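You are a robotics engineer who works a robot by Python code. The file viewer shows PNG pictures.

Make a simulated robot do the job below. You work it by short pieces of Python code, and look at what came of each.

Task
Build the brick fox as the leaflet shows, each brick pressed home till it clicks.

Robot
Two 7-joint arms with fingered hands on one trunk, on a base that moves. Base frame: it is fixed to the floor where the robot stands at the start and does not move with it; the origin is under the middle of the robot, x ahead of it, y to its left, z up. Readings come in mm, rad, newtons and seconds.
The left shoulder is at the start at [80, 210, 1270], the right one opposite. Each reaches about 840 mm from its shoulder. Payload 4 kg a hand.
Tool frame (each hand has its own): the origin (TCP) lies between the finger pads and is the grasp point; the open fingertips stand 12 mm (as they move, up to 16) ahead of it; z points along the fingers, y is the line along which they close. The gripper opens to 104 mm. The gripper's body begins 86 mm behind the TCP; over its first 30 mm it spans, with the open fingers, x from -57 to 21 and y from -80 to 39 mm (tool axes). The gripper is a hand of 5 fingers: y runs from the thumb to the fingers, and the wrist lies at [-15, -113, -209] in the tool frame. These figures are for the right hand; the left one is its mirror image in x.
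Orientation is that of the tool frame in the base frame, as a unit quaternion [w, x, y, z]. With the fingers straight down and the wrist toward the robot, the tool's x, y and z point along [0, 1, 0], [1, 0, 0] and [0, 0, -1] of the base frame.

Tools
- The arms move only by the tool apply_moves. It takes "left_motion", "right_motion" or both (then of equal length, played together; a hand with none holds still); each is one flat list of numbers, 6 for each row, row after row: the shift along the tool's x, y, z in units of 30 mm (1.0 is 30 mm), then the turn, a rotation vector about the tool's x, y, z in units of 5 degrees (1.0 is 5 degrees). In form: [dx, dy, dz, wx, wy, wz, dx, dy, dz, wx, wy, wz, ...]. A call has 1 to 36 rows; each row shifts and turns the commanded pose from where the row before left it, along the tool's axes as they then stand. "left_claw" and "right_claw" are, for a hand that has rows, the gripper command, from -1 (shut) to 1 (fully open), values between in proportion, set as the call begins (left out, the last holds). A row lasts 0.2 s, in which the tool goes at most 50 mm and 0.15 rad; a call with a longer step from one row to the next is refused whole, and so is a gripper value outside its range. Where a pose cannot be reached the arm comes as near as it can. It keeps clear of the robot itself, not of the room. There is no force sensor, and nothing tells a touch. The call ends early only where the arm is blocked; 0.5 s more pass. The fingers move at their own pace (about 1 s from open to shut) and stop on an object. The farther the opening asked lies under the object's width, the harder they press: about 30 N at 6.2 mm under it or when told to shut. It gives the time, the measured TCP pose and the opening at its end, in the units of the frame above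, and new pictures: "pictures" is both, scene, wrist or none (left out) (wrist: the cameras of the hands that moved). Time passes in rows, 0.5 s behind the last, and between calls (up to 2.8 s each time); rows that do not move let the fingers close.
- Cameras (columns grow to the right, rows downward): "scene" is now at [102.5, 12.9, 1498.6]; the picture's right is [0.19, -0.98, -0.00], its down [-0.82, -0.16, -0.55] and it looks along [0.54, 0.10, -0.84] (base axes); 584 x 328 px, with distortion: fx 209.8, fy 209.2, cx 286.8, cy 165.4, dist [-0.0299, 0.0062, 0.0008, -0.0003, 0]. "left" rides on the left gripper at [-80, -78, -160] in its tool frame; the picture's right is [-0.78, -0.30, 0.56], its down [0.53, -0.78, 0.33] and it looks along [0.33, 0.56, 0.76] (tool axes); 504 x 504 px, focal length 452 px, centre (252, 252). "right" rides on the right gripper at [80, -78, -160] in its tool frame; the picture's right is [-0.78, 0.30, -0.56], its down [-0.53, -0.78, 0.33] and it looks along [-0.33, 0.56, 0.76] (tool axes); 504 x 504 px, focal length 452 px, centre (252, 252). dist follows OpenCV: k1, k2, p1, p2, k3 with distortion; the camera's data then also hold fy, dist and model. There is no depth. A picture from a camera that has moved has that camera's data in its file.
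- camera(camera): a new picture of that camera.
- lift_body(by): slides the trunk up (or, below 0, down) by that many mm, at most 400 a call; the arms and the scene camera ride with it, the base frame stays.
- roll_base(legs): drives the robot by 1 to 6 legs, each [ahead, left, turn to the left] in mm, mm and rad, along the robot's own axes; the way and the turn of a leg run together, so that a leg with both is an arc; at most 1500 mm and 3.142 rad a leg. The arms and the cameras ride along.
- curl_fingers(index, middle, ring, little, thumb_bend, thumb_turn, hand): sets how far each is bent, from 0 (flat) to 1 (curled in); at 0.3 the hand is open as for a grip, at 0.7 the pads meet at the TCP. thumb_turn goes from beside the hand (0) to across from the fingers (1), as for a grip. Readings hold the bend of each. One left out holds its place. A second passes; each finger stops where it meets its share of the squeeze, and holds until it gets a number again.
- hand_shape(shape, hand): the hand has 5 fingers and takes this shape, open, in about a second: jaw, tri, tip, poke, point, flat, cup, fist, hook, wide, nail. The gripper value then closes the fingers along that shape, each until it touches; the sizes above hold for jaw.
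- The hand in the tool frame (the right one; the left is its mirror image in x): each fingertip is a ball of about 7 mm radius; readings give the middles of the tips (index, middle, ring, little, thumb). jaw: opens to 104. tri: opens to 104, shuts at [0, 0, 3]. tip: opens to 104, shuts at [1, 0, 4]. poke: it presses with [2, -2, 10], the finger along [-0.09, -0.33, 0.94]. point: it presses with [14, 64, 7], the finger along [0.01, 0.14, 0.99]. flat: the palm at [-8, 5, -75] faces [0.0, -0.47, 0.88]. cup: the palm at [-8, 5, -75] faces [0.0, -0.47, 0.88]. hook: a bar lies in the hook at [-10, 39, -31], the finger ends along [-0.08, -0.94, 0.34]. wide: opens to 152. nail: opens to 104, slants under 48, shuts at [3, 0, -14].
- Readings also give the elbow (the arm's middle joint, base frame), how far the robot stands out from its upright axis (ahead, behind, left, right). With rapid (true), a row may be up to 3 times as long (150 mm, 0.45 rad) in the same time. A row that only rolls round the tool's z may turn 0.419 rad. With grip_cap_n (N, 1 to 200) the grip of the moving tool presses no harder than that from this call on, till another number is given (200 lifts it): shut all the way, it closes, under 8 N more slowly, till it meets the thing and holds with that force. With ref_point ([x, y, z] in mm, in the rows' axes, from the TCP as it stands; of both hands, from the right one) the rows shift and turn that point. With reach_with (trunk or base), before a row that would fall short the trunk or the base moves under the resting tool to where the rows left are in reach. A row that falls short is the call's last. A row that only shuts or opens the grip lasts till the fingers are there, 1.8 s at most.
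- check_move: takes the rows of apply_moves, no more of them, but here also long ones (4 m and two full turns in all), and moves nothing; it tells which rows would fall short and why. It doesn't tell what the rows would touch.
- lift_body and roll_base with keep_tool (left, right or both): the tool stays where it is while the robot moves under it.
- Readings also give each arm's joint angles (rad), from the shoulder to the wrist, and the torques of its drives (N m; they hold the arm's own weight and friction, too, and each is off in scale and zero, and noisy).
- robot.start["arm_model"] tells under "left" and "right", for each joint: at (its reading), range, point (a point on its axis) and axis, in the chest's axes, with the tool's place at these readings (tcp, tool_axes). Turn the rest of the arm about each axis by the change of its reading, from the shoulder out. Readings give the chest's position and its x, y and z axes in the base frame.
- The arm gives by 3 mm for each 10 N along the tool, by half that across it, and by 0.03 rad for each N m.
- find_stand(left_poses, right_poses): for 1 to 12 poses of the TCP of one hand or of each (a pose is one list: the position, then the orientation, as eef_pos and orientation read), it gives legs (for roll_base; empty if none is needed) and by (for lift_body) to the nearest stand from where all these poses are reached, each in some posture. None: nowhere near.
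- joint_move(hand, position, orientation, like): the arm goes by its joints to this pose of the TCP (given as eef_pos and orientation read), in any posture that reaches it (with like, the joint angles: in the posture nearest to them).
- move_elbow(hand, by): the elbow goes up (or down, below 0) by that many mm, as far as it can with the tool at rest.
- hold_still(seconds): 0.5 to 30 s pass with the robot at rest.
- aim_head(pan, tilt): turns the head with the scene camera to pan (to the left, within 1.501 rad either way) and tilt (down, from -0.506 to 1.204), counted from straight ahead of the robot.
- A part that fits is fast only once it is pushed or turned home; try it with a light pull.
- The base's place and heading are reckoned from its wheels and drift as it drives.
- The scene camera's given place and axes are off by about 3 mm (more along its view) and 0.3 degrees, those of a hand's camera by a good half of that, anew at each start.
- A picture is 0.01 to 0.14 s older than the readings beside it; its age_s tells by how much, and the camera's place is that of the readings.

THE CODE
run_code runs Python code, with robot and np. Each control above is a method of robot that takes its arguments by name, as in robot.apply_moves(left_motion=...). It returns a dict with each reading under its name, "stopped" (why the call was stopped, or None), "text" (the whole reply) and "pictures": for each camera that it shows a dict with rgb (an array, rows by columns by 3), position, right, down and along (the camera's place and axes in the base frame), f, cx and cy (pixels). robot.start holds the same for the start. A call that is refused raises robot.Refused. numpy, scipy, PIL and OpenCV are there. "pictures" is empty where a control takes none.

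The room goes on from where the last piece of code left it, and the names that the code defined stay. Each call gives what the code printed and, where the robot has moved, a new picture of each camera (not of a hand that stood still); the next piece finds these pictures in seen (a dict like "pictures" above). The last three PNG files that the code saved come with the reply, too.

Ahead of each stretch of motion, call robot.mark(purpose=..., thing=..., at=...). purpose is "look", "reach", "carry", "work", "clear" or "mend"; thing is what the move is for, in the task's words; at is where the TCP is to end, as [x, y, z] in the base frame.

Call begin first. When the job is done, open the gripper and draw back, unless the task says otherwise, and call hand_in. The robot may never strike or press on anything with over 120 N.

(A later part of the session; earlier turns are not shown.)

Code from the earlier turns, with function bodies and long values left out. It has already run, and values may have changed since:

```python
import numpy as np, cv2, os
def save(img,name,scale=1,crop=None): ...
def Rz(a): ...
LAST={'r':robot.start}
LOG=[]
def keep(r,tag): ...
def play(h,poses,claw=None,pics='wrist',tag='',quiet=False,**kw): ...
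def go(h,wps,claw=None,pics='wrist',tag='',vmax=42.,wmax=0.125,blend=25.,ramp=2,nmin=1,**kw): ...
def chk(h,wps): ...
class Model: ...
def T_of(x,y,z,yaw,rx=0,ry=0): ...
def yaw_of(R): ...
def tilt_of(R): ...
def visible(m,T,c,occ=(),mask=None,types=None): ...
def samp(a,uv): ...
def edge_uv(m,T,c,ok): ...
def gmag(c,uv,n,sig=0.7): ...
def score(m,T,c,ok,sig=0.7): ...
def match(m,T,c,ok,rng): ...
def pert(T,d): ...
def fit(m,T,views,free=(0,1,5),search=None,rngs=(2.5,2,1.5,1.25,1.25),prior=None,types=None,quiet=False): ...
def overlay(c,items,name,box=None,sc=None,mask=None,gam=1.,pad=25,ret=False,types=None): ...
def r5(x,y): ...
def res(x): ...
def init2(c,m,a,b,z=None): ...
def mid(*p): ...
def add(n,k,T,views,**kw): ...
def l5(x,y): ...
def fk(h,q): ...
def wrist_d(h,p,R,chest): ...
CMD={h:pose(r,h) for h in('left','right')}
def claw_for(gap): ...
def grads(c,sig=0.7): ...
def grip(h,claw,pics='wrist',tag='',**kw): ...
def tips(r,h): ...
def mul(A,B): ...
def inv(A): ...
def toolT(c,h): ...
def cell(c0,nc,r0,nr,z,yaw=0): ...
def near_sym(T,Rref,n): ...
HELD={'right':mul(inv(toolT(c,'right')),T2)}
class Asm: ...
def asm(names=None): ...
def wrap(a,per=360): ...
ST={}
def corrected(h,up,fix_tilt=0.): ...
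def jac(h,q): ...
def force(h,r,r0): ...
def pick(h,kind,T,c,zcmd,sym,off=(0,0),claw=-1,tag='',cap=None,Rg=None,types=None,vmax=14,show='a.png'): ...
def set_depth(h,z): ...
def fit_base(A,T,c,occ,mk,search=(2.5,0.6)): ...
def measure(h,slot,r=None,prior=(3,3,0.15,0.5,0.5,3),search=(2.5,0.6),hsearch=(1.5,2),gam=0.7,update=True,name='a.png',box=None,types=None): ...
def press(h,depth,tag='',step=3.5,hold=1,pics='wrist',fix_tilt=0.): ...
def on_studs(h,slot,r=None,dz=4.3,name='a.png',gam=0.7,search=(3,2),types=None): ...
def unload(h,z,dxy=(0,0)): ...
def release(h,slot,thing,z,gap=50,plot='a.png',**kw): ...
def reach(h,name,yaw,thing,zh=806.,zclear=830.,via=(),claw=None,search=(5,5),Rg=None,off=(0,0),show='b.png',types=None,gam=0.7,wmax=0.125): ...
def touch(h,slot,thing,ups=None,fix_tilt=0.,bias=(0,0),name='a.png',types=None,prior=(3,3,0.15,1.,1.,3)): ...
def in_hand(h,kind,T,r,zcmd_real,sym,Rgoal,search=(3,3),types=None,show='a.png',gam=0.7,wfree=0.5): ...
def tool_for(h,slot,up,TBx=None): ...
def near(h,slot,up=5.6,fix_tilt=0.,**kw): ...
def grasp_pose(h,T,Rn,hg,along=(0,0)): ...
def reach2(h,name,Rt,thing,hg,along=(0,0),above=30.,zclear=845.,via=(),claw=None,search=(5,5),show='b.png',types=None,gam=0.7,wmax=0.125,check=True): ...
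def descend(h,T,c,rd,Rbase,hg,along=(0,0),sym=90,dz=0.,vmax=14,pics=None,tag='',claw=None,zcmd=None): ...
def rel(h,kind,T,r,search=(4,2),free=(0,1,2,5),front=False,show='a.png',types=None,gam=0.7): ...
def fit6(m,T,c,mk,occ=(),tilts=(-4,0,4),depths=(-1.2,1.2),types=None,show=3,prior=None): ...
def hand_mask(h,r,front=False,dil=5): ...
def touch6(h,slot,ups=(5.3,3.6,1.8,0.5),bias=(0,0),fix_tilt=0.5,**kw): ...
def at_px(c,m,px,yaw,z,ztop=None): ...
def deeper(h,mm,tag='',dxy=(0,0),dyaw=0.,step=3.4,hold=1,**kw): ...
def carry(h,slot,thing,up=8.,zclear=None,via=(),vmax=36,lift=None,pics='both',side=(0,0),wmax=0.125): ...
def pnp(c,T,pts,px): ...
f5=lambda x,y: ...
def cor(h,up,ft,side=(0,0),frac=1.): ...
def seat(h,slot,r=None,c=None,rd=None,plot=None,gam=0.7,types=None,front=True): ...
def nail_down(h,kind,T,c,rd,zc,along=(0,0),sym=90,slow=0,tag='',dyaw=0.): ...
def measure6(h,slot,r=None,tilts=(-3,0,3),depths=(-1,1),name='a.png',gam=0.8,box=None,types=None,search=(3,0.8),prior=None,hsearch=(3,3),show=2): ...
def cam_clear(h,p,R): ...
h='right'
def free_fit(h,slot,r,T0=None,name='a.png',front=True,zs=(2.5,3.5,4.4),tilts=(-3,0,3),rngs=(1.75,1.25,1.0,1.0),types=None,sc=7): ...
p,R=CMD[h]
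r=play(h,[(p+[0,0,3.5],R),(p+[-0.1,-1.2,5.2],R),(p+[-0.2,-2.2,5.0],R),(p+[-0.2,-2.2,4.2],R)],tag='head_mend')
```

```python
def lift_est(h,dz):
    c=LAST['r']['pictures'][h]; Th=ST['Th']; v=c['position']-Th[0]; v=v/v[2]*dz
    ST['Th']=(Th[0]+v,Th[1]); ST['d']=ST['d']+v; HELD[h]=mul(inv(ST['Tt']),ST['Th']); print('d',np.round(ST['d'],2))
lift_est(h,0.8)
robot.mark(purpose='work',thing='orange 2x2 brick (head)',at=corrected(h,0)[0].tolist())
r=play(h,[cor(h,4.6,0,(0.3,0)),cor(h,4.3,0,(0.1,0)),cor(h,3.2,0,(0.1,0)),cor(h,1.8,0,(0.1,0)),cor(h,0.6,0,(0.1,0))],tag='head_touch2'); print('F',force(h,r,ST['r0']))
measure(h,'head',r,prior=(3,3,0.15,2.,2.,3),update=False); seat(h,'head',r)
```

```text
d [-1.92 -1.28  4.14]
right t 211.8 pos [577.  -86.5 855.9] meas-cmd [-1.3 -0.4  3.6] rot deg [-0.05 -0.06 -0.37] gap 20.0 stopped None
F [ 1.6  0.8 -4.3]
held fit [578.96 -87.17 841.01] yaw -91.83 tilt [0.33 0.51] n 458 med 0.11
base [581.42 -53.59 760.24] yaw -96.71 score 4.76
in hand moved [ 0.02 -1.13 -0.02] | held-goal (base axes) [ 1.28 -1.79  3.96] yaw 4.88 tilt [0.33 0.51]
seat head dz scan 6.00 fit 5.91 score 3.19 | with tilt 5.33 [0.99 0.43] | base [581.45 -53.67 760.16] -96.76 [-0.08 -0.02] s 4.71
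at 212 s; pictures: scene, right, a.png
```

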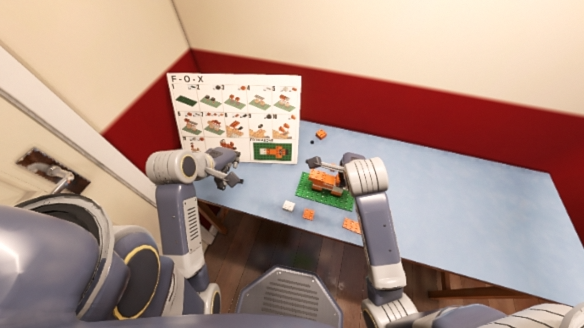

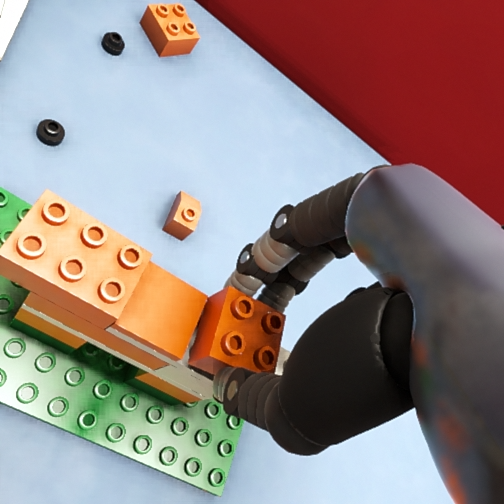

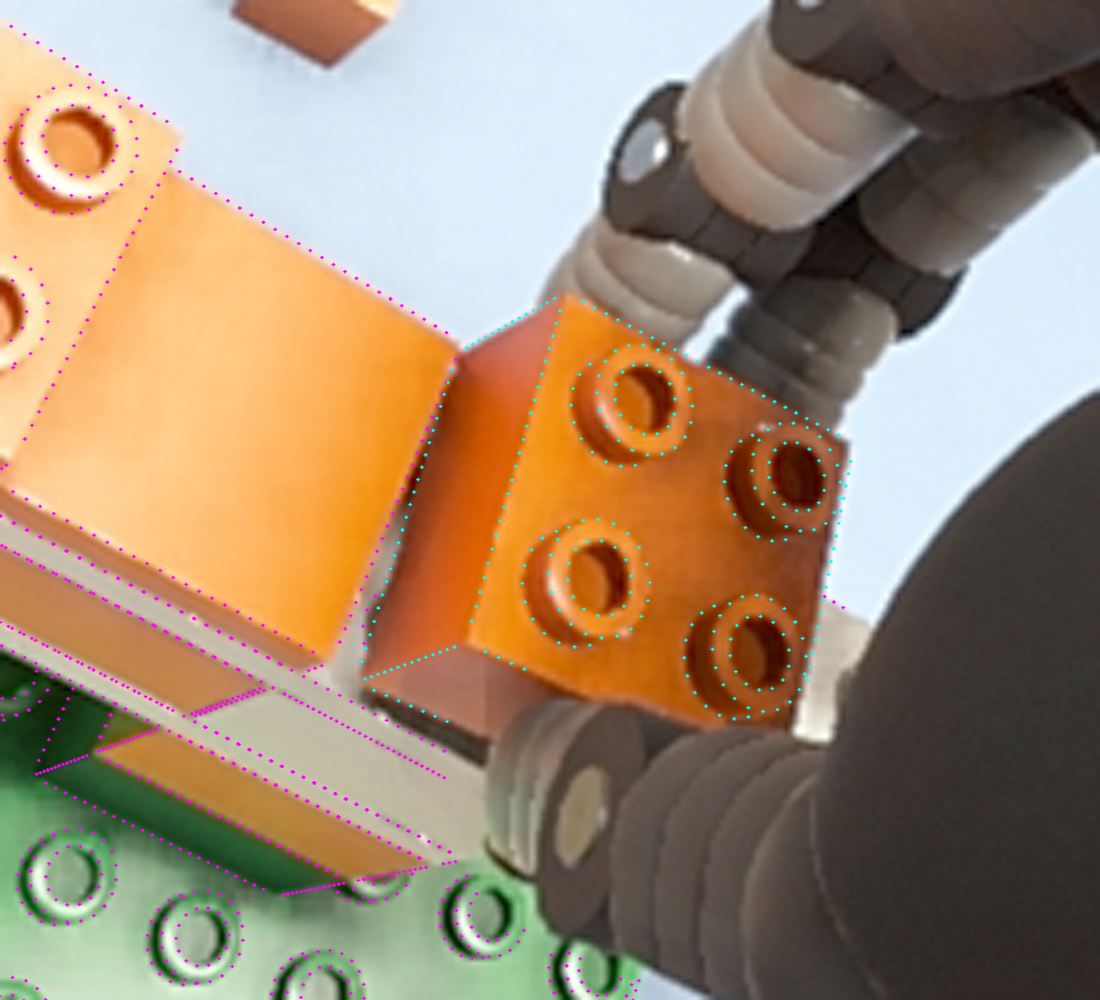

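```python
measure(h,'head',r,prior=(3,3,0.15,2.,2.,3))
lift_est(h,0.3)
p,R=CMD[h]
robot.mark(purpose='mend',thing='orange 2x2 brick (head)',at=(p+[-1,1,5]).tolist())
q,R2=cor(h,ST['d'][2],0,(0.7,0)); print(np.round(q-p,2))
r=play(h,[(p+[0,0,3.2],R),(p+[0,0,4.8],R),(q+[0,0,4.8],R2),(q+[0,0,4.6],R2)],tag='head_mend2'); print('F',force(h,r,ST['r0'])); tips(r,h)
measure(h,'head',r,prior=(3,3,0.15,2,2,4))
```

```text
held fit [578.96 -87.17 841.01] yaw -91.83 tilt [0.33 0.51] n 458 med 0.11
base [581.42 -53.59 760.25] yaw -96.71 score 4.76
in hand moved [ 0.02 -1.13 -0.02] | held-goal (base axes) [ 1.28 -1.79  3.96] yaw 4.88 tilt [0.33 0.51]
d [ 1.16 -1.64  4.26]
[-1.19  0.87  0.  ]
right t 212.8 pos [575.8 -84.1 858.2] meas-cmd [-1.3  1.1  1.3] rot deg [-0.05 -0.03  0.04] gap 19.8 stopped None
F [ 1.2  0.7 -0. ]
tips [[9.3, 16.8, 4.7], [-8.2, 17.6, 4.3], [-24.7, -5.0, -64.7], [-36.7, -4.9, -70.8], [0.4, -22.6, 3.1]] bend [0.62, 0.61, 1.0, 1.0, 0.58, 1.0]
held fit [577.04 -82.39 844.47] yaw -98.55 tilt [0.61 0.9 ] n 465 med 0.10
base [580.38 -51.43 760.23] yaw -96.75 score 4.54
in hand moved [-0.1   1.02 -0.03] | held-goal (base axes) [0.42 0.82 7.44] yaw -1.80 tilt [0.61 0.9 ]
at 213 s; pictures: scene, right, a.png
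```

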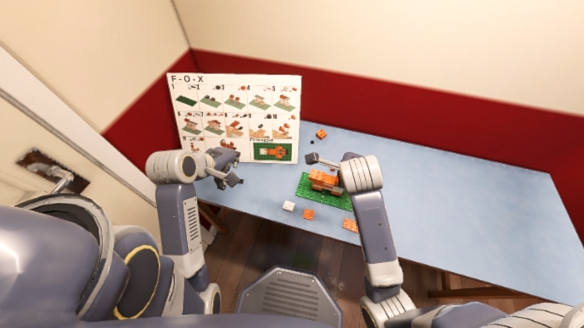

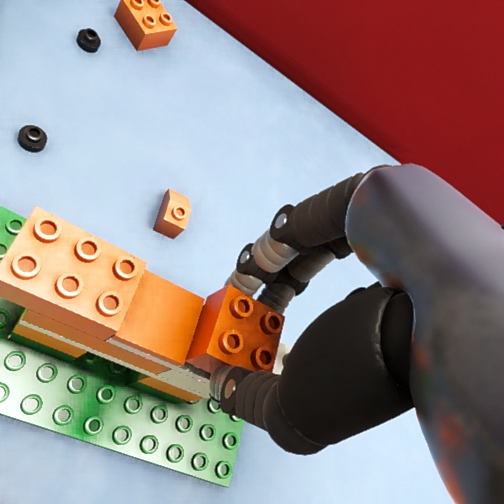

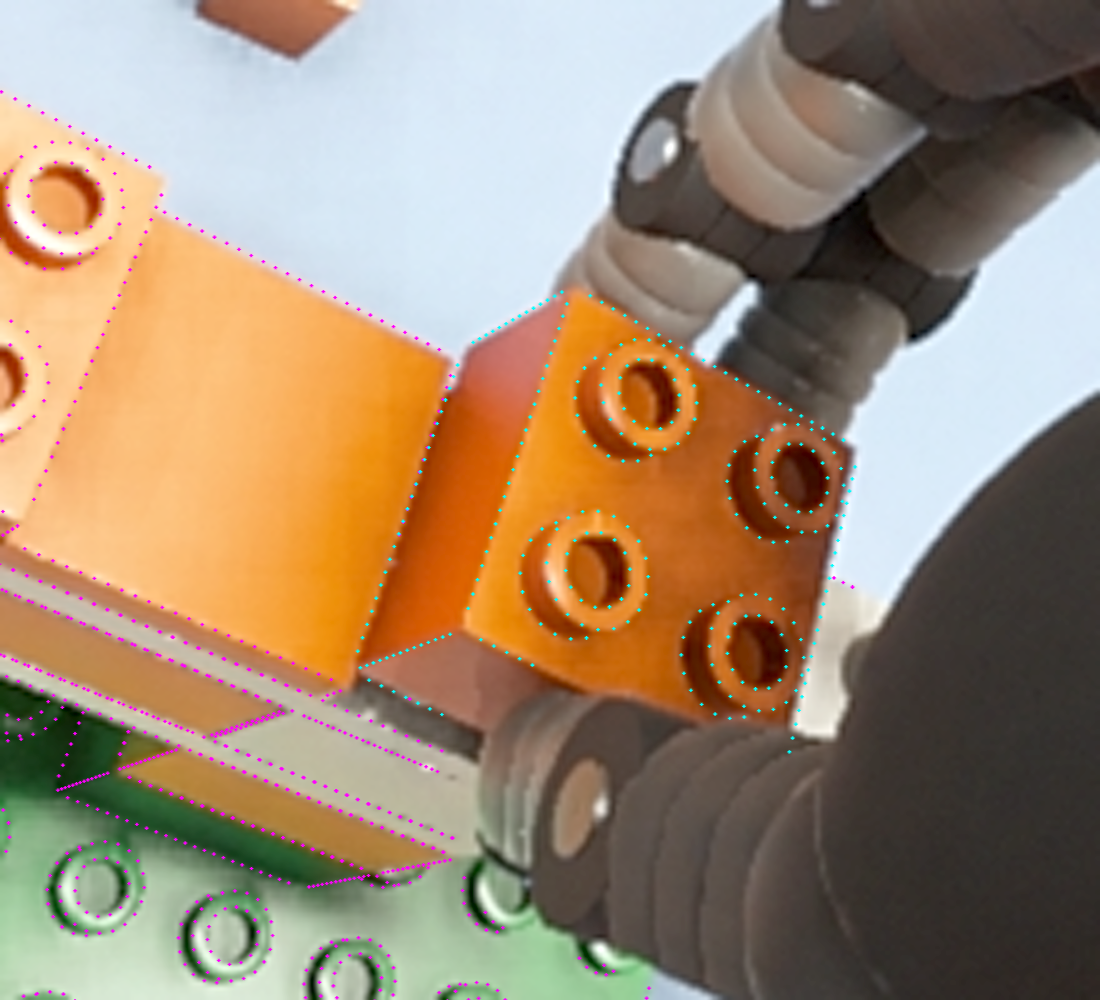

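```python
r=play(h,[cor(h,7.4,0,(0.6,0)),cor(h,7.0,0,(0.6,0)),cor(h,5.4,0,(0.6,0))],tag='head_near2'); print('F',force(h,r,ST['r0']))
measure(h,'head',r,prior=(3,3,0.15,2,2,4))
```

```text
right t 213.6 pos [576.2 -85.1 855.6] meas-cmd [-0.4  1.5  0.7] rot deg [-0.2   0.13 -0.29] gap 20.1 stopped None
F [-0.2  0.4 -0.5]
held fit [578.22 -82.58 842.82] yaw -97.63 tilt [-0.23  0.94] n 465 med 0.09
base [581.65 -50.84 760.59] yaw -96.89 score 4.70
in hand moved [ 0.04 -0.45 -0.04] | held-goal (base axes) [0.41 0.03 5.42] yaw -0.75 tilt [-0.23  0.94]
at 214 s; pictures: scene, a.png
```

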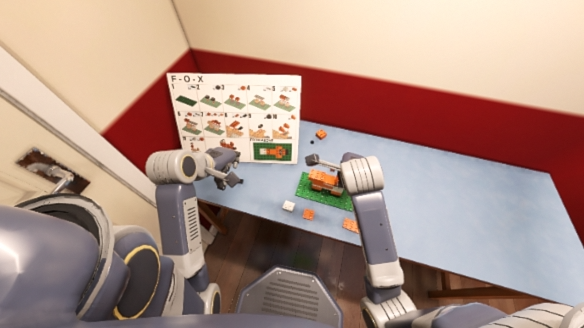

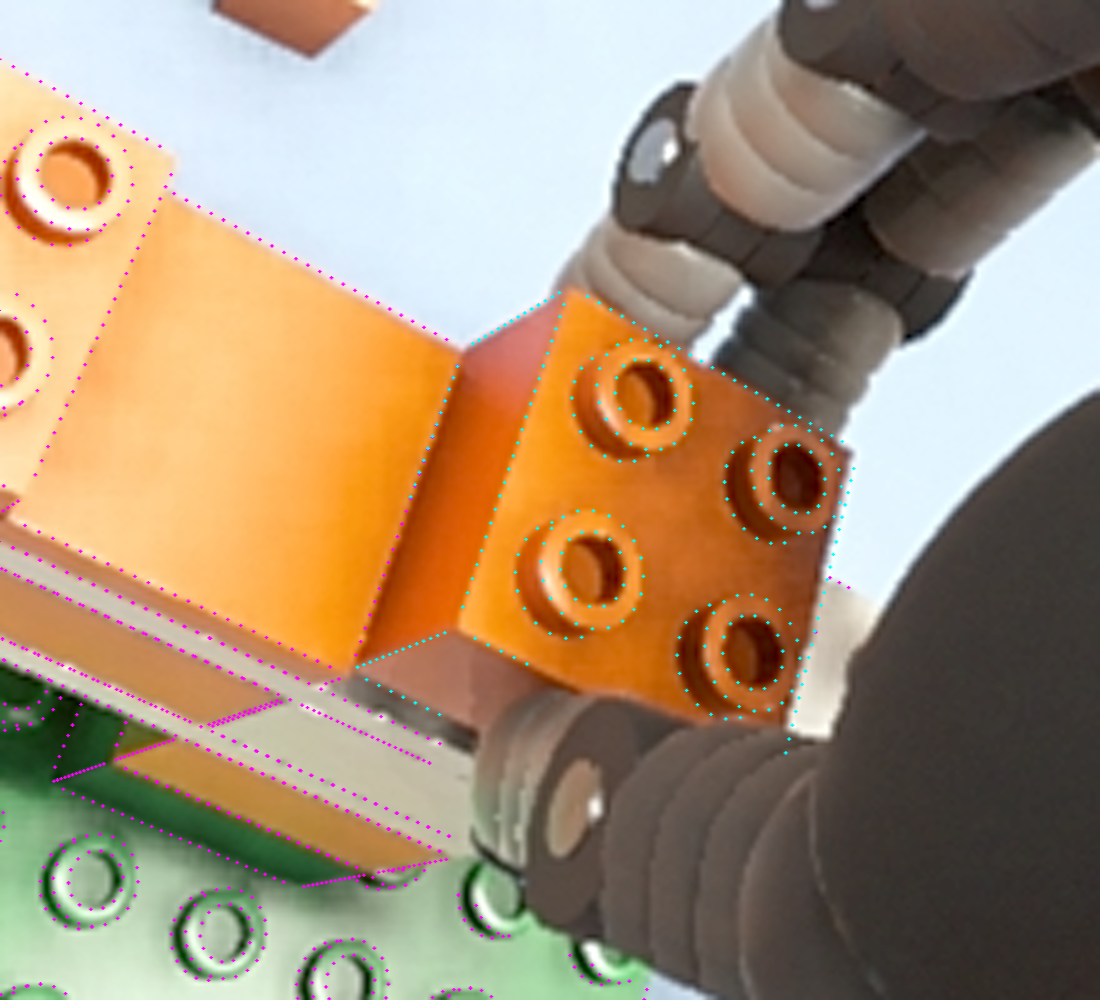

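```python
robot.mark(purpose='work',thing='orange 2x2 brick (head)',at=corrected(h,0)[0].tolist())
r=play(h,[cor(h,u,0,(0.45,0)) for u in(5.0,3.6,2.0,0.5)],tag='head_touch3'); print('F',force(h,r,ST['r0']))
measure(h,'head',r,prior=(3,3,0.15,2.,2.,3),update=False); seat(h,'head',r)
```

```text
right t 214.9 pos [576.  -85.5 855.7] meas-cmd [-0.2  1.6  5.7] rot deg [ 0.17 -0.31 -0.14] gap 20.3 stopped None
F [ 1.7 -1.5 -8.7]
held fit [577.56 -84.56 841.25] yaw -102.07 tilt [-0.74  0.82] n 467 med 0.11
base [582.61 -47.89 760.61] yaw -97.03 score 4.83
in hand moved [ 0.67 -0.63 -0.01] | held-goal (base axes) [-1.13 -4.91  3.84] yaw -5.04 tilt [-0.74  0.82]
seat head dz scan 6.00 fit 5.60 score 1.63 | with tilt 5.13 [1.02 0.32] | base [582.63 -47.97 760.44] -97.06 [-0.06  0.05] s 4.82
at 215 s; pictures: scene, a.png
```

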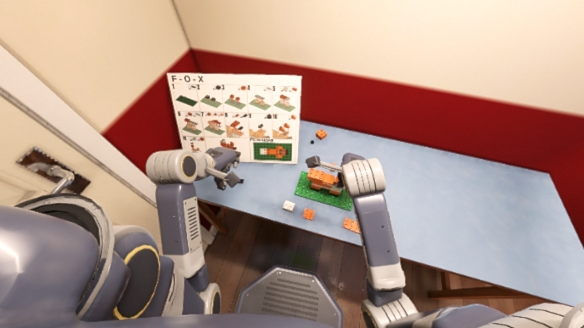

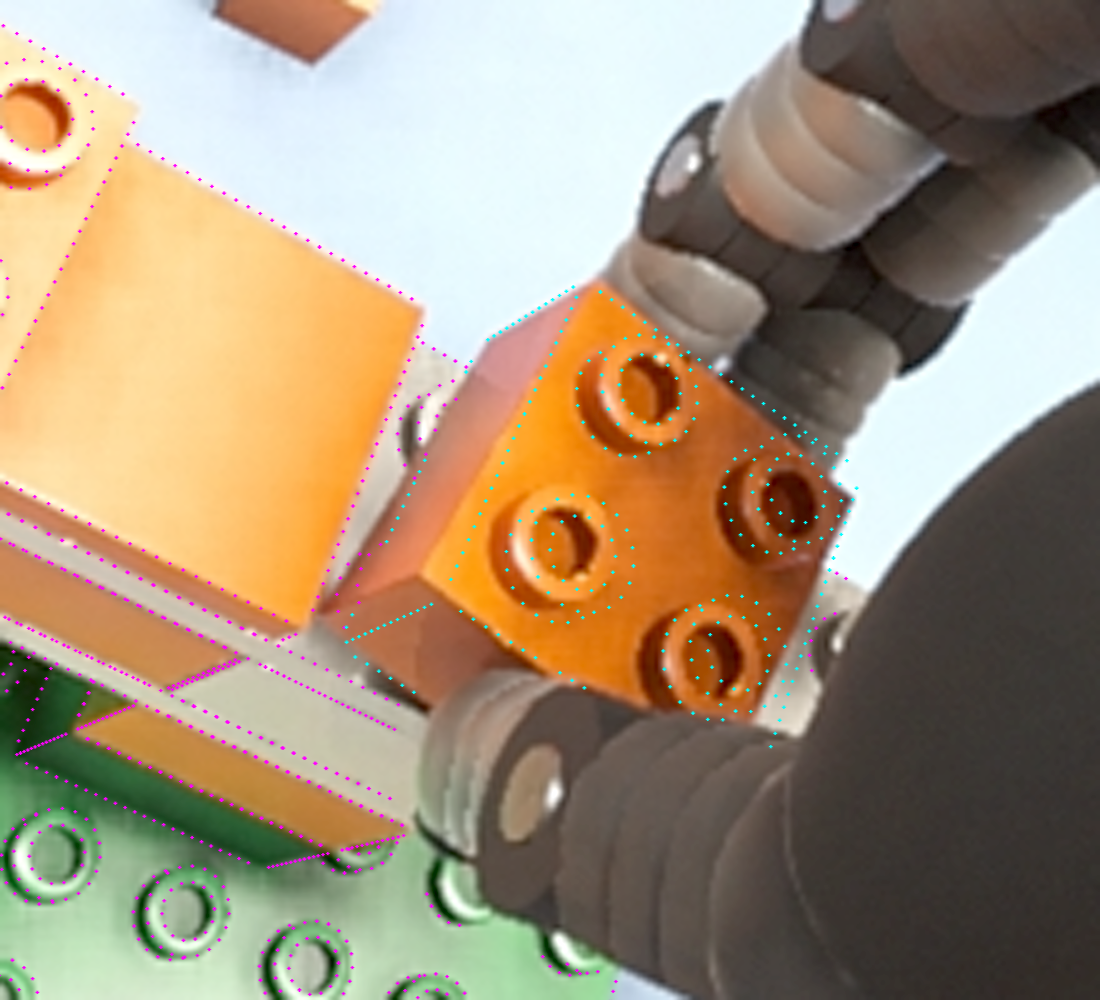

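```python
for i,e in enumerate(LOG):
    hh=e['cam']
    if hh=='scene': continue
    rr=e['r']
    if rr[hh+'_shape']=='tri' and rr[hh+'_finger_gap']<36 and not e['tag'].startswith('wp1'):
        tp=rr[hh+'_fingertips']; print(i,hh,e['tag'],rr['t'],rr[hh+'_finger_gap'],tp[0],tp[1],tp[4],rr[hh+'_bend'])
save(r['pictures'][h]['rgb'],'a.png',2)
```

```text
14 right blk1_grip 16.5 22.4 [8.0, 19.7, 4.3] [-10.6, 19.4, 3.3] [0.8, -20.8, 2.3] [0.61, 0.61, 0.99, 1.0, 0.59, 1.0]
16 right blkF_hover 19.0 22.6 [8.0, 19.7, 4.3] [-8.9, 20.0, 4.0] [0.8, -20.8, 2.3] [0.61, 0.61, 1.0, 1.0, 0.59, 1.0]
17 right blkF_near 19.7 22.6 [8.0, 19.7, 4.3] [-8.9, 20.0, 4.0] [0.8, -20.8, 2.3] [0.61, 0.61, 1.0, 1.0, 0.59, 1.0]
18 right blkF_press 20.9 22.6 [8.0, 19.7, 4.3] [-8.9, 20.0, 4.0] [-0.5, -21.3, 2.0] [0.61, 0.61, 1.0, 1.0, 0.59, 1.0]
19 right blkF_press2 21.8 22.6 [8.0, 19.7, 4.3] [-8.9, 19.9, 3.0] [-0.5, -21.3, 2.0] [0.61, 0.61, 1.0, 1.0, 0.58, 1.0]
20 right blkF_press3 22.5 22.7 [8.0, 19.7, 4.3] [-8.9, 19.9, 3.0] [-0.5, -21.3, 2.0] [0.61, 0.61, 1.0, 1.0, 0.58, 1.0]
21 right blkF_pull 23.6 22.8 [8.0, 19.7, 4.3] [-8.9, 19.9, 3.0] [-0.5, -21.3, 2.0] [0.61, 0.61, 1.0, 1.0, 0.58, 1.0]
25 right blk2_grip 32.8 22.4 [9.0, 18.8, 2.9] [-8.7, 19.4, 4.0] [-0.8, -21.0, 3.4] [0.61, 0.61, 0.98, 0.99, 0.59, 1.0]
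27 right blkR_hover 36.2 22.0 [7.7, 18.9, 3.6] [-8.7, 19.4, 4.0] [-0.8, -21.0, 3.4] [0.61, 0.61, 1.0, 1.0, 0.58, 1.0]
28 right blkR_press 38.3 23.4 [8.7, 17.0, 3.7] [-9.4, 18.2, 2.9] [-1.8, -21.9, 1.6] [0.63, 0.63, 1.0, 1.0, 0.58, 1.0]
29 right blkR_up 40.2 22.6 [9.5, 18.2, 3.5] [-9.4, 18.2, 2.9] [-0.9, -21.4, 2.0] [0.62, 0.62, 1.0, 1.0, 0.58, 1.0]
30 right blkR_touch 41.2 22.2 [9.7, 17.0, 3.7] [-10.1, 18.3, 2.8] [-0.9, -21.4, 2.0] [0.62, 0.62, 1.0, 1.0, 0.58, 1.0]
31 right blkR_press2 42.3 22.7 [8.6, 16.6, 2.9] [-10.1, 18.3, 2.8] [-2.3, -21.7, 1.9] [0.63, 0.63, 1.0, 1.0, 0.58, 1.0]
35 right or_a_grip 49.9 23.1 [9.1, 19.3, 3.9] [-7.8, 19.9, 3.6] [-0.4, -20.4, 3.2] [0.61, 0.61, 0.98, 0.99, 0.58, 1.0]
37 right legF_hover 52.0 22.0 [8.8, 17.6, 3.0] [-7.8, 19.9, 3.6] [1.5, -21.6, 2.7] [0.61, 0.61, 1.0, 1.0, 0.58, 1.0]
38 right legF_touch 53.1 22.0 [8.8, 17.6, 3.0] [-7.8, 19.9, 3.6] [0.8, -22.0, 2.9] [0.61, 0.62, 1.0, 1.0, 0.58, 1.0]
39 right legF_press 54.4 23.5 [8.4, 16.7, 3.2] [-8.6, 17.1, 2.1] [-0.4, -23.3, 2.9] [0.63, 0.63, 1.0, 1.0, 0.58, 1.0]
45 left or_d_grip 64.5 23.3 [-7.9, 18.9, 3.6] [9.0, 20.0, 4.1] [0.1, -19.3, 2.6] [0.6, 0.6, 0.98, 0.99, 0.6, 1.0]
47 left legR_hover 68.0 23.1 [-7.9, 18.9, 3.6] [9.0, 20.0, 4.1] [0.1, -19.3, 2.6] [0.6, 0.6, 1.0, 1.0, 0.6, 1.0]
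48 left legR_near 68.6 23.1 [-7.9, 18.9, 3.6] [9.0, 20.0, 4.1] [0.1, -19.3, 2.6] [0.6, 0.6, 1.0, 1.0, 0.6, 1.0]
49 left legR_touch 69.6 23.0 [-7.9, 18.9, 3.6] [9.0, 20.0, 4.1] [0.1, -19.3, 2.6] [0.6, 0.61, 1.0, 1.0, 0.6, 1.0]
50 left legR_press 70.8 23.7 [-8.3, 18.9, 2.8] [10.5, 18.6, 2.9] [1.0, -20.8, 3.4] [0.61, 0.62, 1.0, 1.0, 0.59, 1.0]
75 right wb_grip 108.8 23.7 [8.4, 20.1, 4.7] [-10.2, 19.5, 3.3] [1.0, -20.5, 3.2] [0.61, 0.61, 0.98, 1.0, 0.59, 1.0]
77 right chest_hover 110.9 23.4 [8.4, 20.1, 4.7] [-9.4, 19.1, 3.9] [-0.4, -20.4, 2.9] [0.61, 0.61, 1.0, 1.0, 0.59, 1.0]
78 right chest_touch 111.8 23.4 [8.4, 20.1, 4.7] [-9.4, 19.1, 3.9] [-0.4, -20.4, 2.9] [0.61, 0.61, 1.0, 1.0, 0.59, 1.0]
79 right chest_press 113.3 24.0 [8.2, 18.4, 2.0] [-9.5, 17.7, 3.0] [0.0, -20.4, 2.4] [0.62, 0.62, 1.0, 1.0, 0.58, 1.0]
84 left b24_grip 120.6 29.1 [-9.7, 19.7, 2.9] [9.4, 20.1, 3.7] [-1.0, -20.2, 2.4] [0.6, 0.6, 0.96, 0.97, 0.58, 1.0]
86 left body_hover 124.3 23.0 [-9.7, 19.1, 4.1] [6.9, 20.4, 4.2] [0.3, -20.2, 1.7] [0.61, 0.6, 1.0, 1.0, 0.59, 1.0]
87 left body_level 126.7 22.6 [-9.7, 20.1, 4.0] [6.7, 18.6, 2.8] [-1.9, -21.2, 2.8] [0.6, 0.61, 1.0, 1.0, 0.59, 1.0]
88 left body_near 127.8 22.6 [-9.7, 20.1, 4.0] [6.7, 18.6, 2.8] [-1.9, -21.2, 2.8] [0.6, 0.61, 1.0, 1.0, 0.59, 1.0]
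89 left body_touch 128.9 22.6 [-8.2, 18.4, 3.9] [6.7, 18.6, 2.8] [-1.9, -21.2, 2.8] [0.61, 0.61, 1.0, 1.0, 0.59, 1.0]
90 left body_touch2 129.9 23.0 [-8.2, 18.4, 3.9] [6.7, 18.6, 2.8] [-1.4, -21.0, 2.4] [0.61, 0.61, 1.0, 1.0, 0.59, 1.0]
91 left body_press 131.6 23.9 [-8.2, 18.7, 3.0] [8.3, 19.2, 3.0] [1.3, -21.1, 2.3] [0.62, 0.62, 1.0, 1.0, 0.58, 1.0]
95 left b23_grip 139.9 24.4 [-9.1, 21.2, 4.2] [9.0, 20.2, 4.1] [-0.7, -20.3, 1.7] [0.6, 0.6, 0.98, 0.99, 0.59, 1.0]
97 left rump_hover 142.3 24.2 [-7.9, 19.7, 4.1] [9.0, 20.2, 4.1] [-0.1, -20.3, 2.9] [0.6, 0.61, 1.0, 1.0, 0.59, 1.0]
98 left rump_touch 143.5 24.3 [-7.9, 19.7, 4.1] [9.0, 20.2, 4.1] [-0.1, -20.3, 2.9] [0.6, 0.61, 1.0, 1.0, 0.59, 1.0]
99 left rump_press 145.1 24.7 [-8.7, 19.4, 3.0] [8.7, 17.7, 2.6] [-0.2, -21.2, 2.9] [0.61, 0.62, 1.0, 1.0, 0.59, 1.0]
132 right or_b_grip 204.7 26.0 [8.9, 18.2, 4.3] [-9.0, 18.1, 3.6] [0.2, -24.4, 3.1] [0.62, 0.62, 0.96, 0.97, 0.58, 1.0]
134 right head_hover 207.0 20.0 [10.2, 17.4, 3.4] [-9.0, 18.1, 3.6] [0.1, -22.2, 2.8] [0.62, 0.62, 1.0, 1.0, 0.58, 1.0]
135 right head_near 207.9 20.0 [10.2, 17.4, 3.4] [-9.0, 18.1, 3.6] [0.1, -22.2, 2.8] [0.62, 0.62, 1.0, 1.0, 0.58, 1.0]
136 right head_touch 209.5 20.0 [8.6, 17.2, 4.4] [-7.2, 17.3, 4.4] [1.4, -22.5, 2.7] [0.62, 0.62, 1.0, 1.0, 0.57, 1.0]
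137 right head_mend 210.6 20.0 [9.3, 16.6, 3.5] [-7.2, 17.3, 4.4] [1.4, -22.5, 2.7] [0.62, 0.62, 1.0, 1.0, 0.57, 1.0]
138 right head_touch2 211.8 20.0 [9.3, 16.8, 4.7] [-7.5, 18.9, 4.2] [-1.1, -22.0, 3.8] [0.62, 0.61, 1.0, 1.0, 0.58, 1.0]
139 right head_mend2 212.8 19.8 [9.3, 16.8, 4.7] [-8.2, 17.6, 4.3] [0.4, -22.6, 3.1] [0.62, 0.61, 1.0, 1.0, 0.58, 1.0]
140 right head_near2 213.6 20.1 [8.6, 16.9, 3.7] [-8.2, 17.6, 4.3] [0.4, -22.6, 3.1] [0.62, 0.62, 1.0, 1.0, 0.57, 1.0]
141 right head_touch3 214.9 20.3 [5.3, 17.6, 3.7] [-9.0, 16.1, 2.5] [4.0, -23.0, 2.3] [0.62, 0.64, 1.0, 1.0, 0.57, 0.99]
at 215 s; pictures: a.png
```

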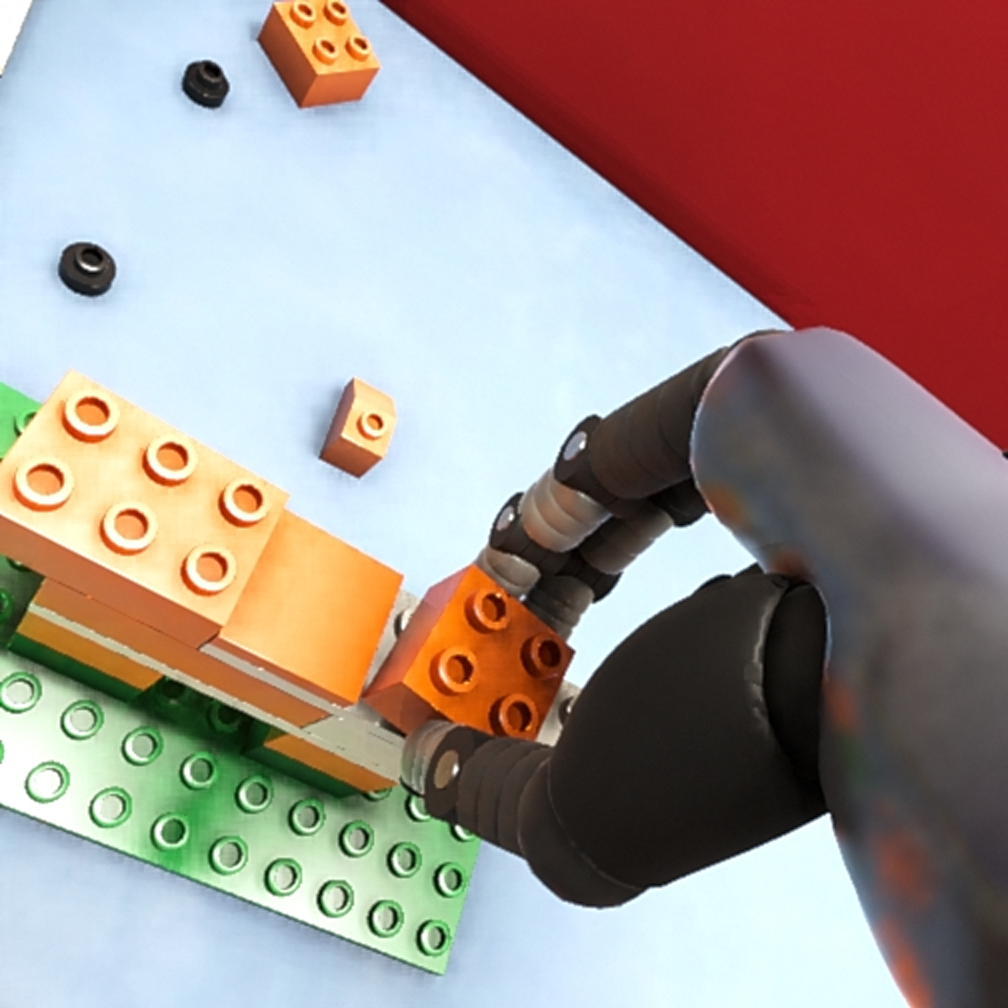

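```python
p,R=CMD[h]
robot.mark(purpose='mend',thing='orange 2x2 brick (head)',at=(p+[0,0,7]).tolist())
r=play(h,[(p+[0,0,3.5],R),(p+[0.3,0,6.5],R),(p+[0.5,0,7.5],R)],tag='head_mend3',grip_cap_n=15); print('F',force(h,r,ST['r0'])); tips(r,h)
measure(h,'head',r,prior=(5,5,0.3,3,3,20),hsearch=(3,16),search=(4,1))
```

```text
right t 216.0 pos [576.5 -85.2 858.3] meas-cmd [-0.2  1.9  0.8] rot deg [-0.21 -0.04 -0.14] gap 22.9 stopped None
F [-0.  -0.   1.1]
tips [[9.4, 17.0, 3.5], [-9.0, 19.8, 3.5], [-24.7, -5.0, -64.7], [-36.7, -4.9, -70.8], [-3.2, -23.1, 3.6]] bend [0.62, 0.61, 1.0, 1.0, 0.58, 1.0]
held fit [576.14 -86.54 843.88] yaw -93.34 tilt [-0.46  1.24] n 453 med 0.11
base [582.43 -48.31 760.4 ] yaw -97.10 score 4.78
in hand moved [-0.74 -1.84 -0.03] | held-goal (base axes) [-2.33 -6.47  6.67] yaw 3.76 tilt [-0.46  1.24]
at 216 s; pictures: scene, a.png
```

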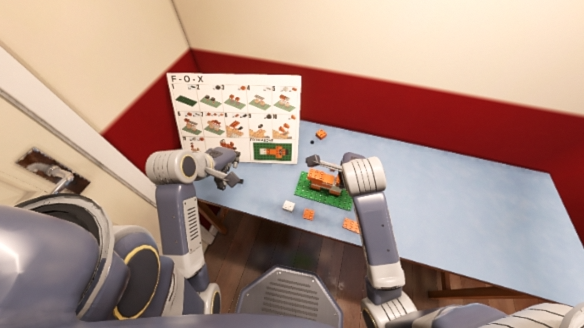

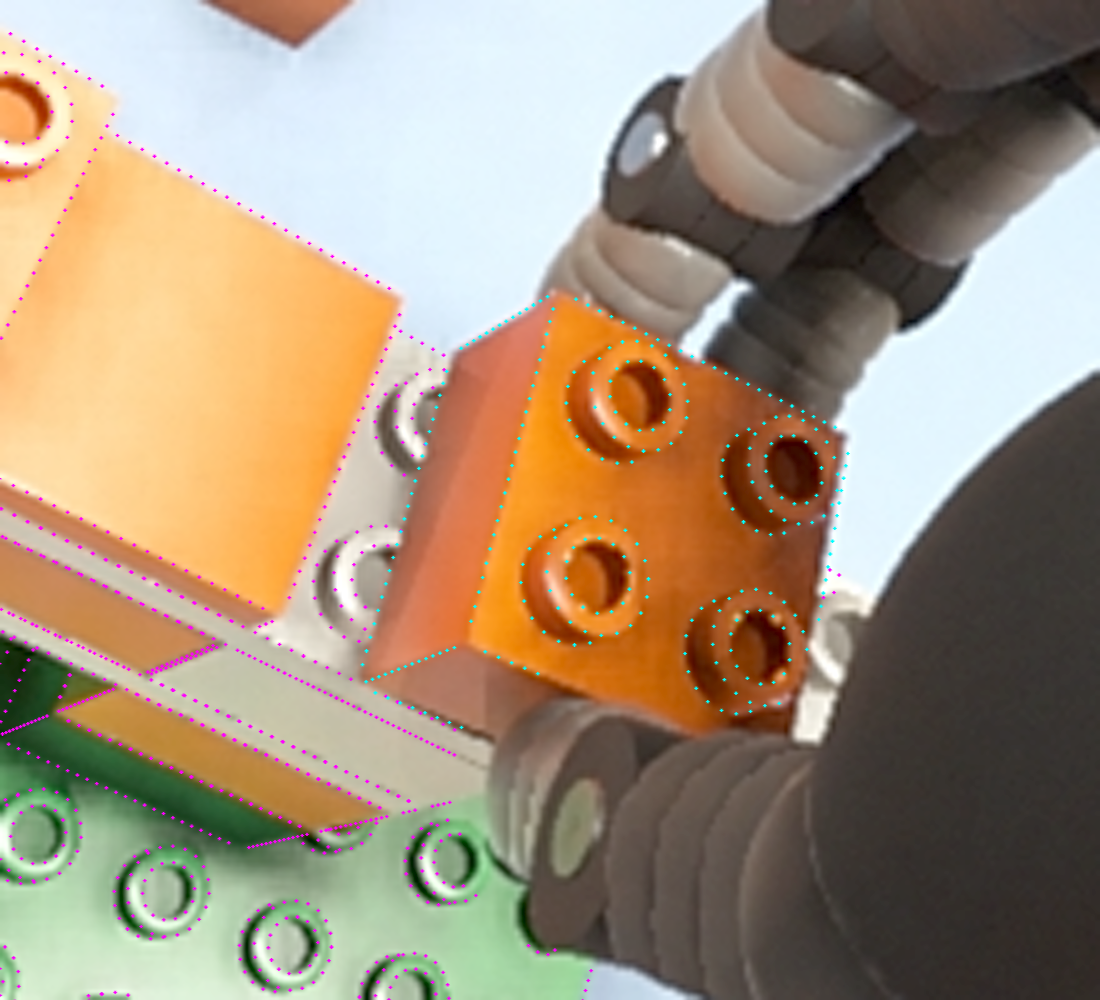

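```python
def still(h,tag='still'):
    rr=robot.camera(camera=h); keep(rr,tag); return rr
for k in range(2):
    r=still(h); print(r['t'],r[h+'_finger_gap'],r[h+'_fingertips'])
    measure(h,'head',r,prior=(5,5,0.3,3,3,20),hsearch=(2,5),search=(2,0.6))
```

```text
Traceback (most recent call last):
  File "code132", line 4, in <module>
    r=still(h); print(r['t'],r[h+'_finger_gap'],r[h+'_fingertips'])
                      ~^^^^^
KeyError: 't'
at 216 s; pictures: none, as the robot has not moved
```

```python
print(r.keys(), r.get('text'))
LOG.pop()
rlast=dict(LOG[-1]['r']); print(LOG[-1]['tag'])
def still(h,tag='still'):
    base={k:v for k,v in LOG[-1]['r'].items()}
    rr=robot.camera(camera=h); base.update(pictures=rr['pictures']); keep(base,tag); return base
for k in range(2):
    r=still(h)
    measure(h,'head',r,prior=(5,5,0.3,3,3,20),hsearch=(2,5),search=(2,0.6))
```

```text
dict_keys(['stopped', 'text', 'taken', 'pictures']) taken
head_mend3
held fit [576.14 -86.56 843.85] yaw -93.34 tilt [-0.46  1.27] n 453 med 0.08
base [582.43 -48.31 760.4 ] yaw -97.10 score 4.78
in hand moved [ 0.   -0.02 -0.03] | held-goal (base axes) [-2.32 -6.49  6.64] yaw 3.77 tilt [-0.46  1.27]
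held fit [576.16 -86.57 843.82] yaw -93.33 tilt [-0.45  1.26] n 453 med 0.07
base [582.42 -48.31 760.41] yaw -97.10 score 4.77
in hand moved [ 0.02 -0.01 -0.03] | held-goal (base axes) [-2.31 -6.5   6.6 ] yaw 3.77 tilt [-0.45  1.26]
at 216 s; pictures: a.png
```

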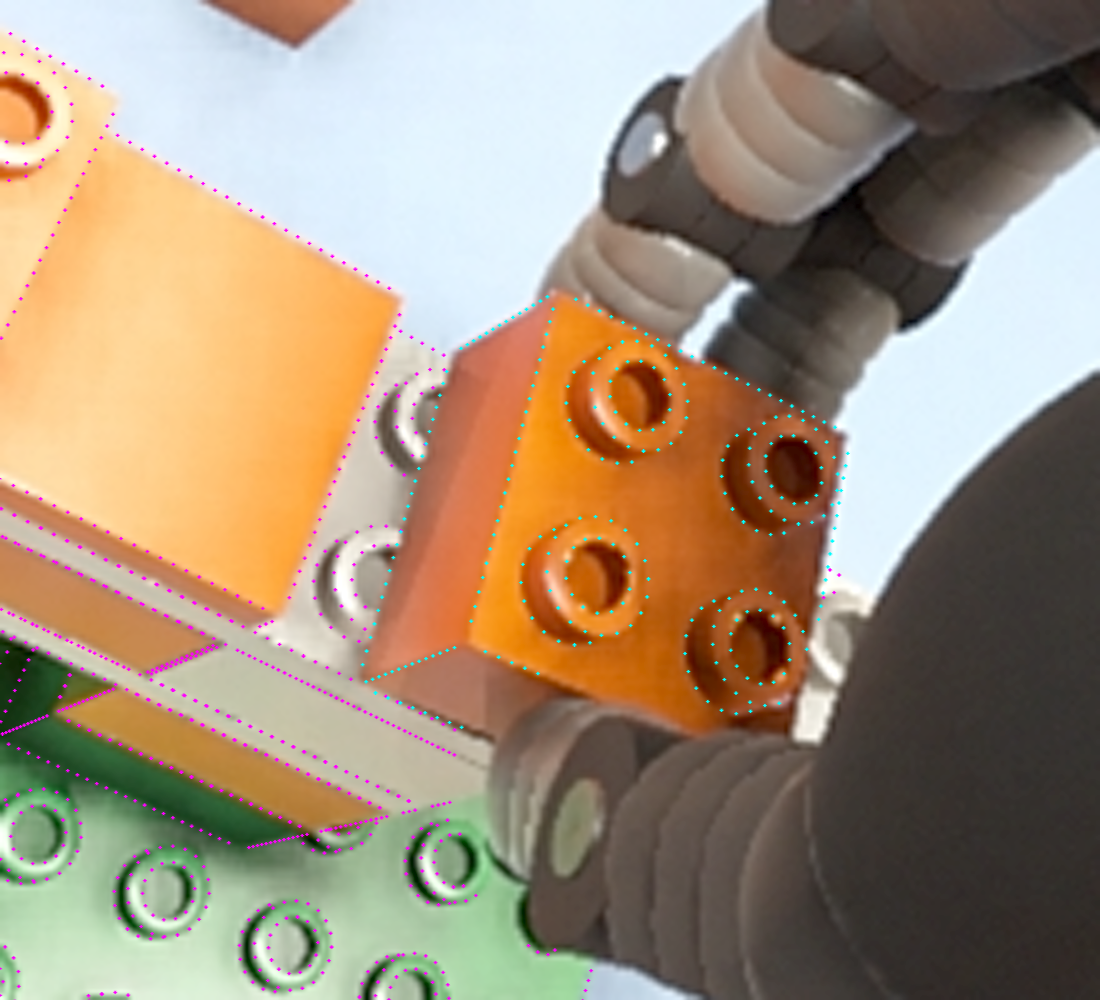

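```python
lift_est(h,0.6)
r=play(h,[cor(h,6.0,0.7,(4.5,0)),cor(h,5.2,0.7,(2.5,0)),cor(h,5.2,0.7,(0.9,0))],tag='head_near3'); print('F',force(h,r,ST['r0'])); tips(r,h)
measure(h,'head',r,prior=(3,3,0.15,2,2,6),hsearch=(2,5))
```

```text
d [-2.52 -6.19  7.2 ]
right t 216.9 pos [579.2 -81.6 856.5] meas-cmd [0.2 0.4 1. ] rot deg [-0.25 -0.11  0.2 ] gap 22.5 stopped None
F [0.9 0.6 0.2]
tips [[9.4, 17.0, 3.5], [-7.7, 18.4, 4.3], [-24.7, -5.0, -64.7], [-36.7, -4.9, -70.8], [-0.6, -24.2, 3.2]] bend [0.62, 0.61, 1.0, 1.0, 0.58, 1.0]
held fit [578.5  -80.42 843.39] yaw -98.99 tilt [ 0.27 -0.12] n 462 med 0.13
base [582.1  -48.93 760.5 ] yaw -97.07 score 4.57
in hand moved [-0.13  1.31 -0.03] | held-goal (base axes) [0.33 0.27 6.09] yaw -1.92 tilt [ 0.27 -0.12]
at 217 s; pictures: scene, right, a.png
```

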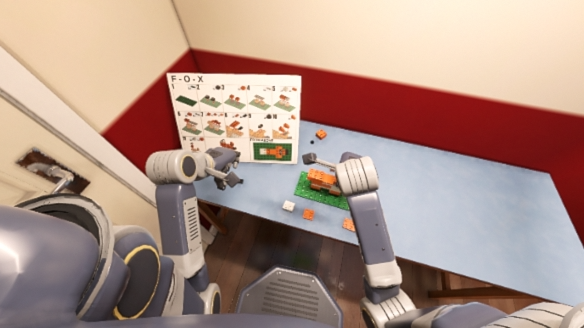

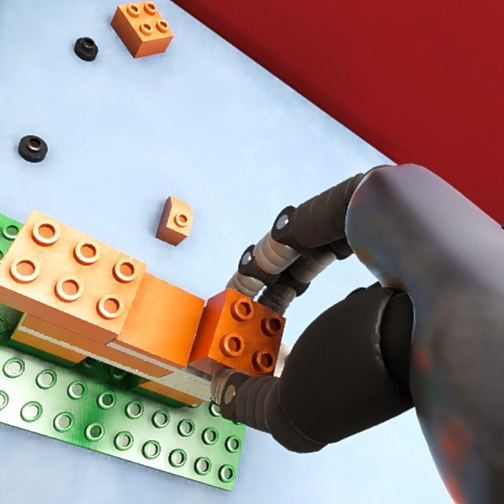

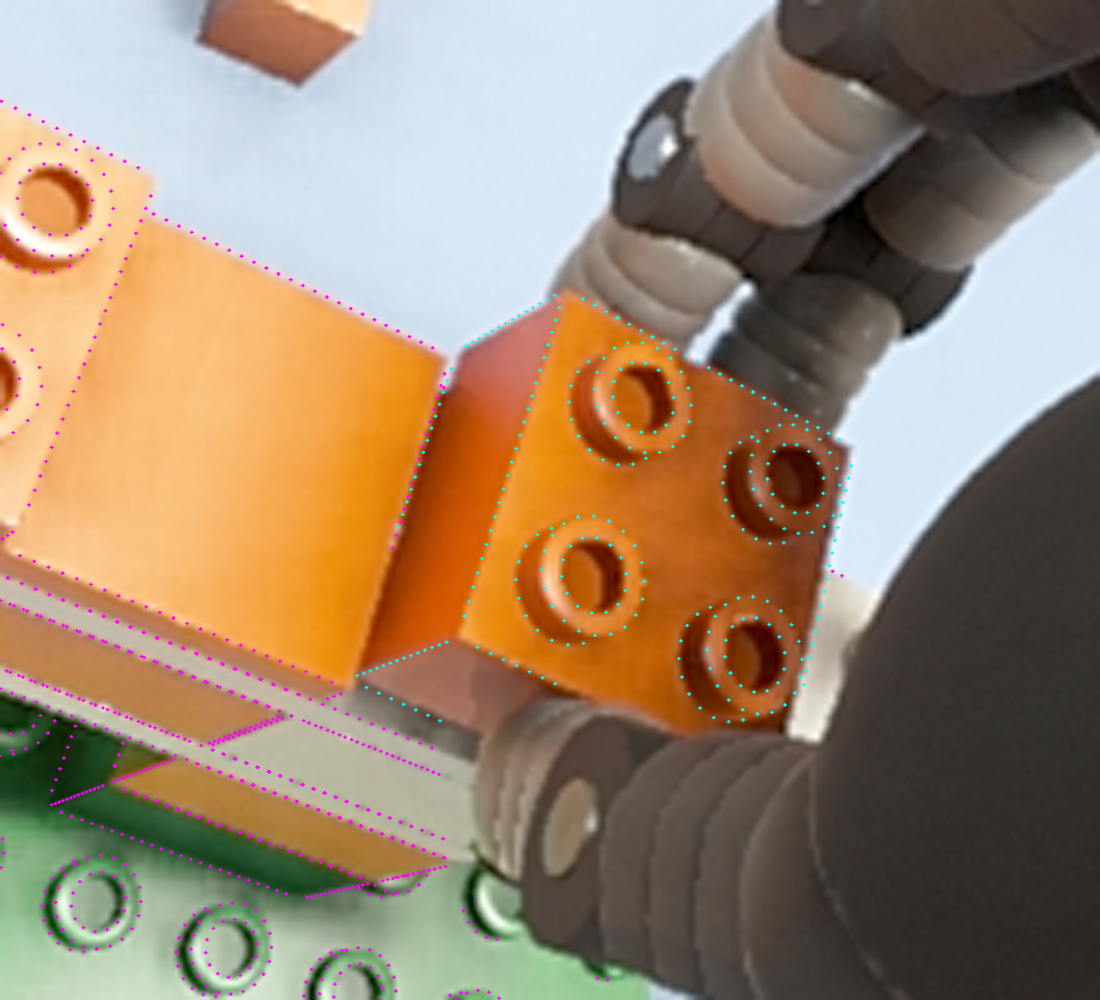

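```python
def wait_look(h,sec=0.5,tag='wait'):
    rr=robot.hold_still(seconds=sec); cc=robot.camera(camera=h); rr['pictures']=cc['pictures']; keep(rr,tag); return rr
import io,contextlib
for k in range(4):
    r=wait_look(h)
    with contextlib.redirect_stdout(io.StringIO()): measure(h,'head',r,prior=(3,3,0.1,2,2,6),hsearch=(2,5))
    tp=r[h+'_fingertips']; print(r['t'],r[h+'_finger_gap'],tp[0],tp[1],tp[4],'d',np.round(ST['d'],2),'yaw %.2f'%ST['dy'],tilt_of(ST['Th'][1]),np.round(HELD[h][0],2))
```

```text
217.4 22.5 [9.4, 17.0, 3.5] [-7.7, 18.4, 4.3] [-0.6, -24.2, 3.2] d [0.36 0.33 6.08] yaw -1.97 [ 0.38 -0.24] [-0.8  -2.01 14.06]
217.9 22.5 [9.4, 17.0, 3.5] [-7.7, 18.4, 4.3] [-0.1, -24.4, 2.6] d [0.03 0.22 6.06] yaw -3.32 [ 0.84 -0.55] [-0.1  -2.15 14.08]
218.4 22.5 [9.4, 17.0, 3.5] [-7.7, 18.4, 4.3] [-0.1, -24.4, 2.6] d [0.09 0.25 6.01] yaw -3.25 [ 0.96 -0.64] [-0.05 -2.13 14.1 ]
218.9 22.5 [9.4, 17.0, 3.5] [-7.7, 18.4, 4.3] [-0.1, -24.4, 2.6] d [0.13 0.3  6.05] yaw -3.27 [ 1.08 -0.73] [ 1.000e-02 -2.110e+00  1.411e+01]
at 219 s; pictures: scene, a.png
```

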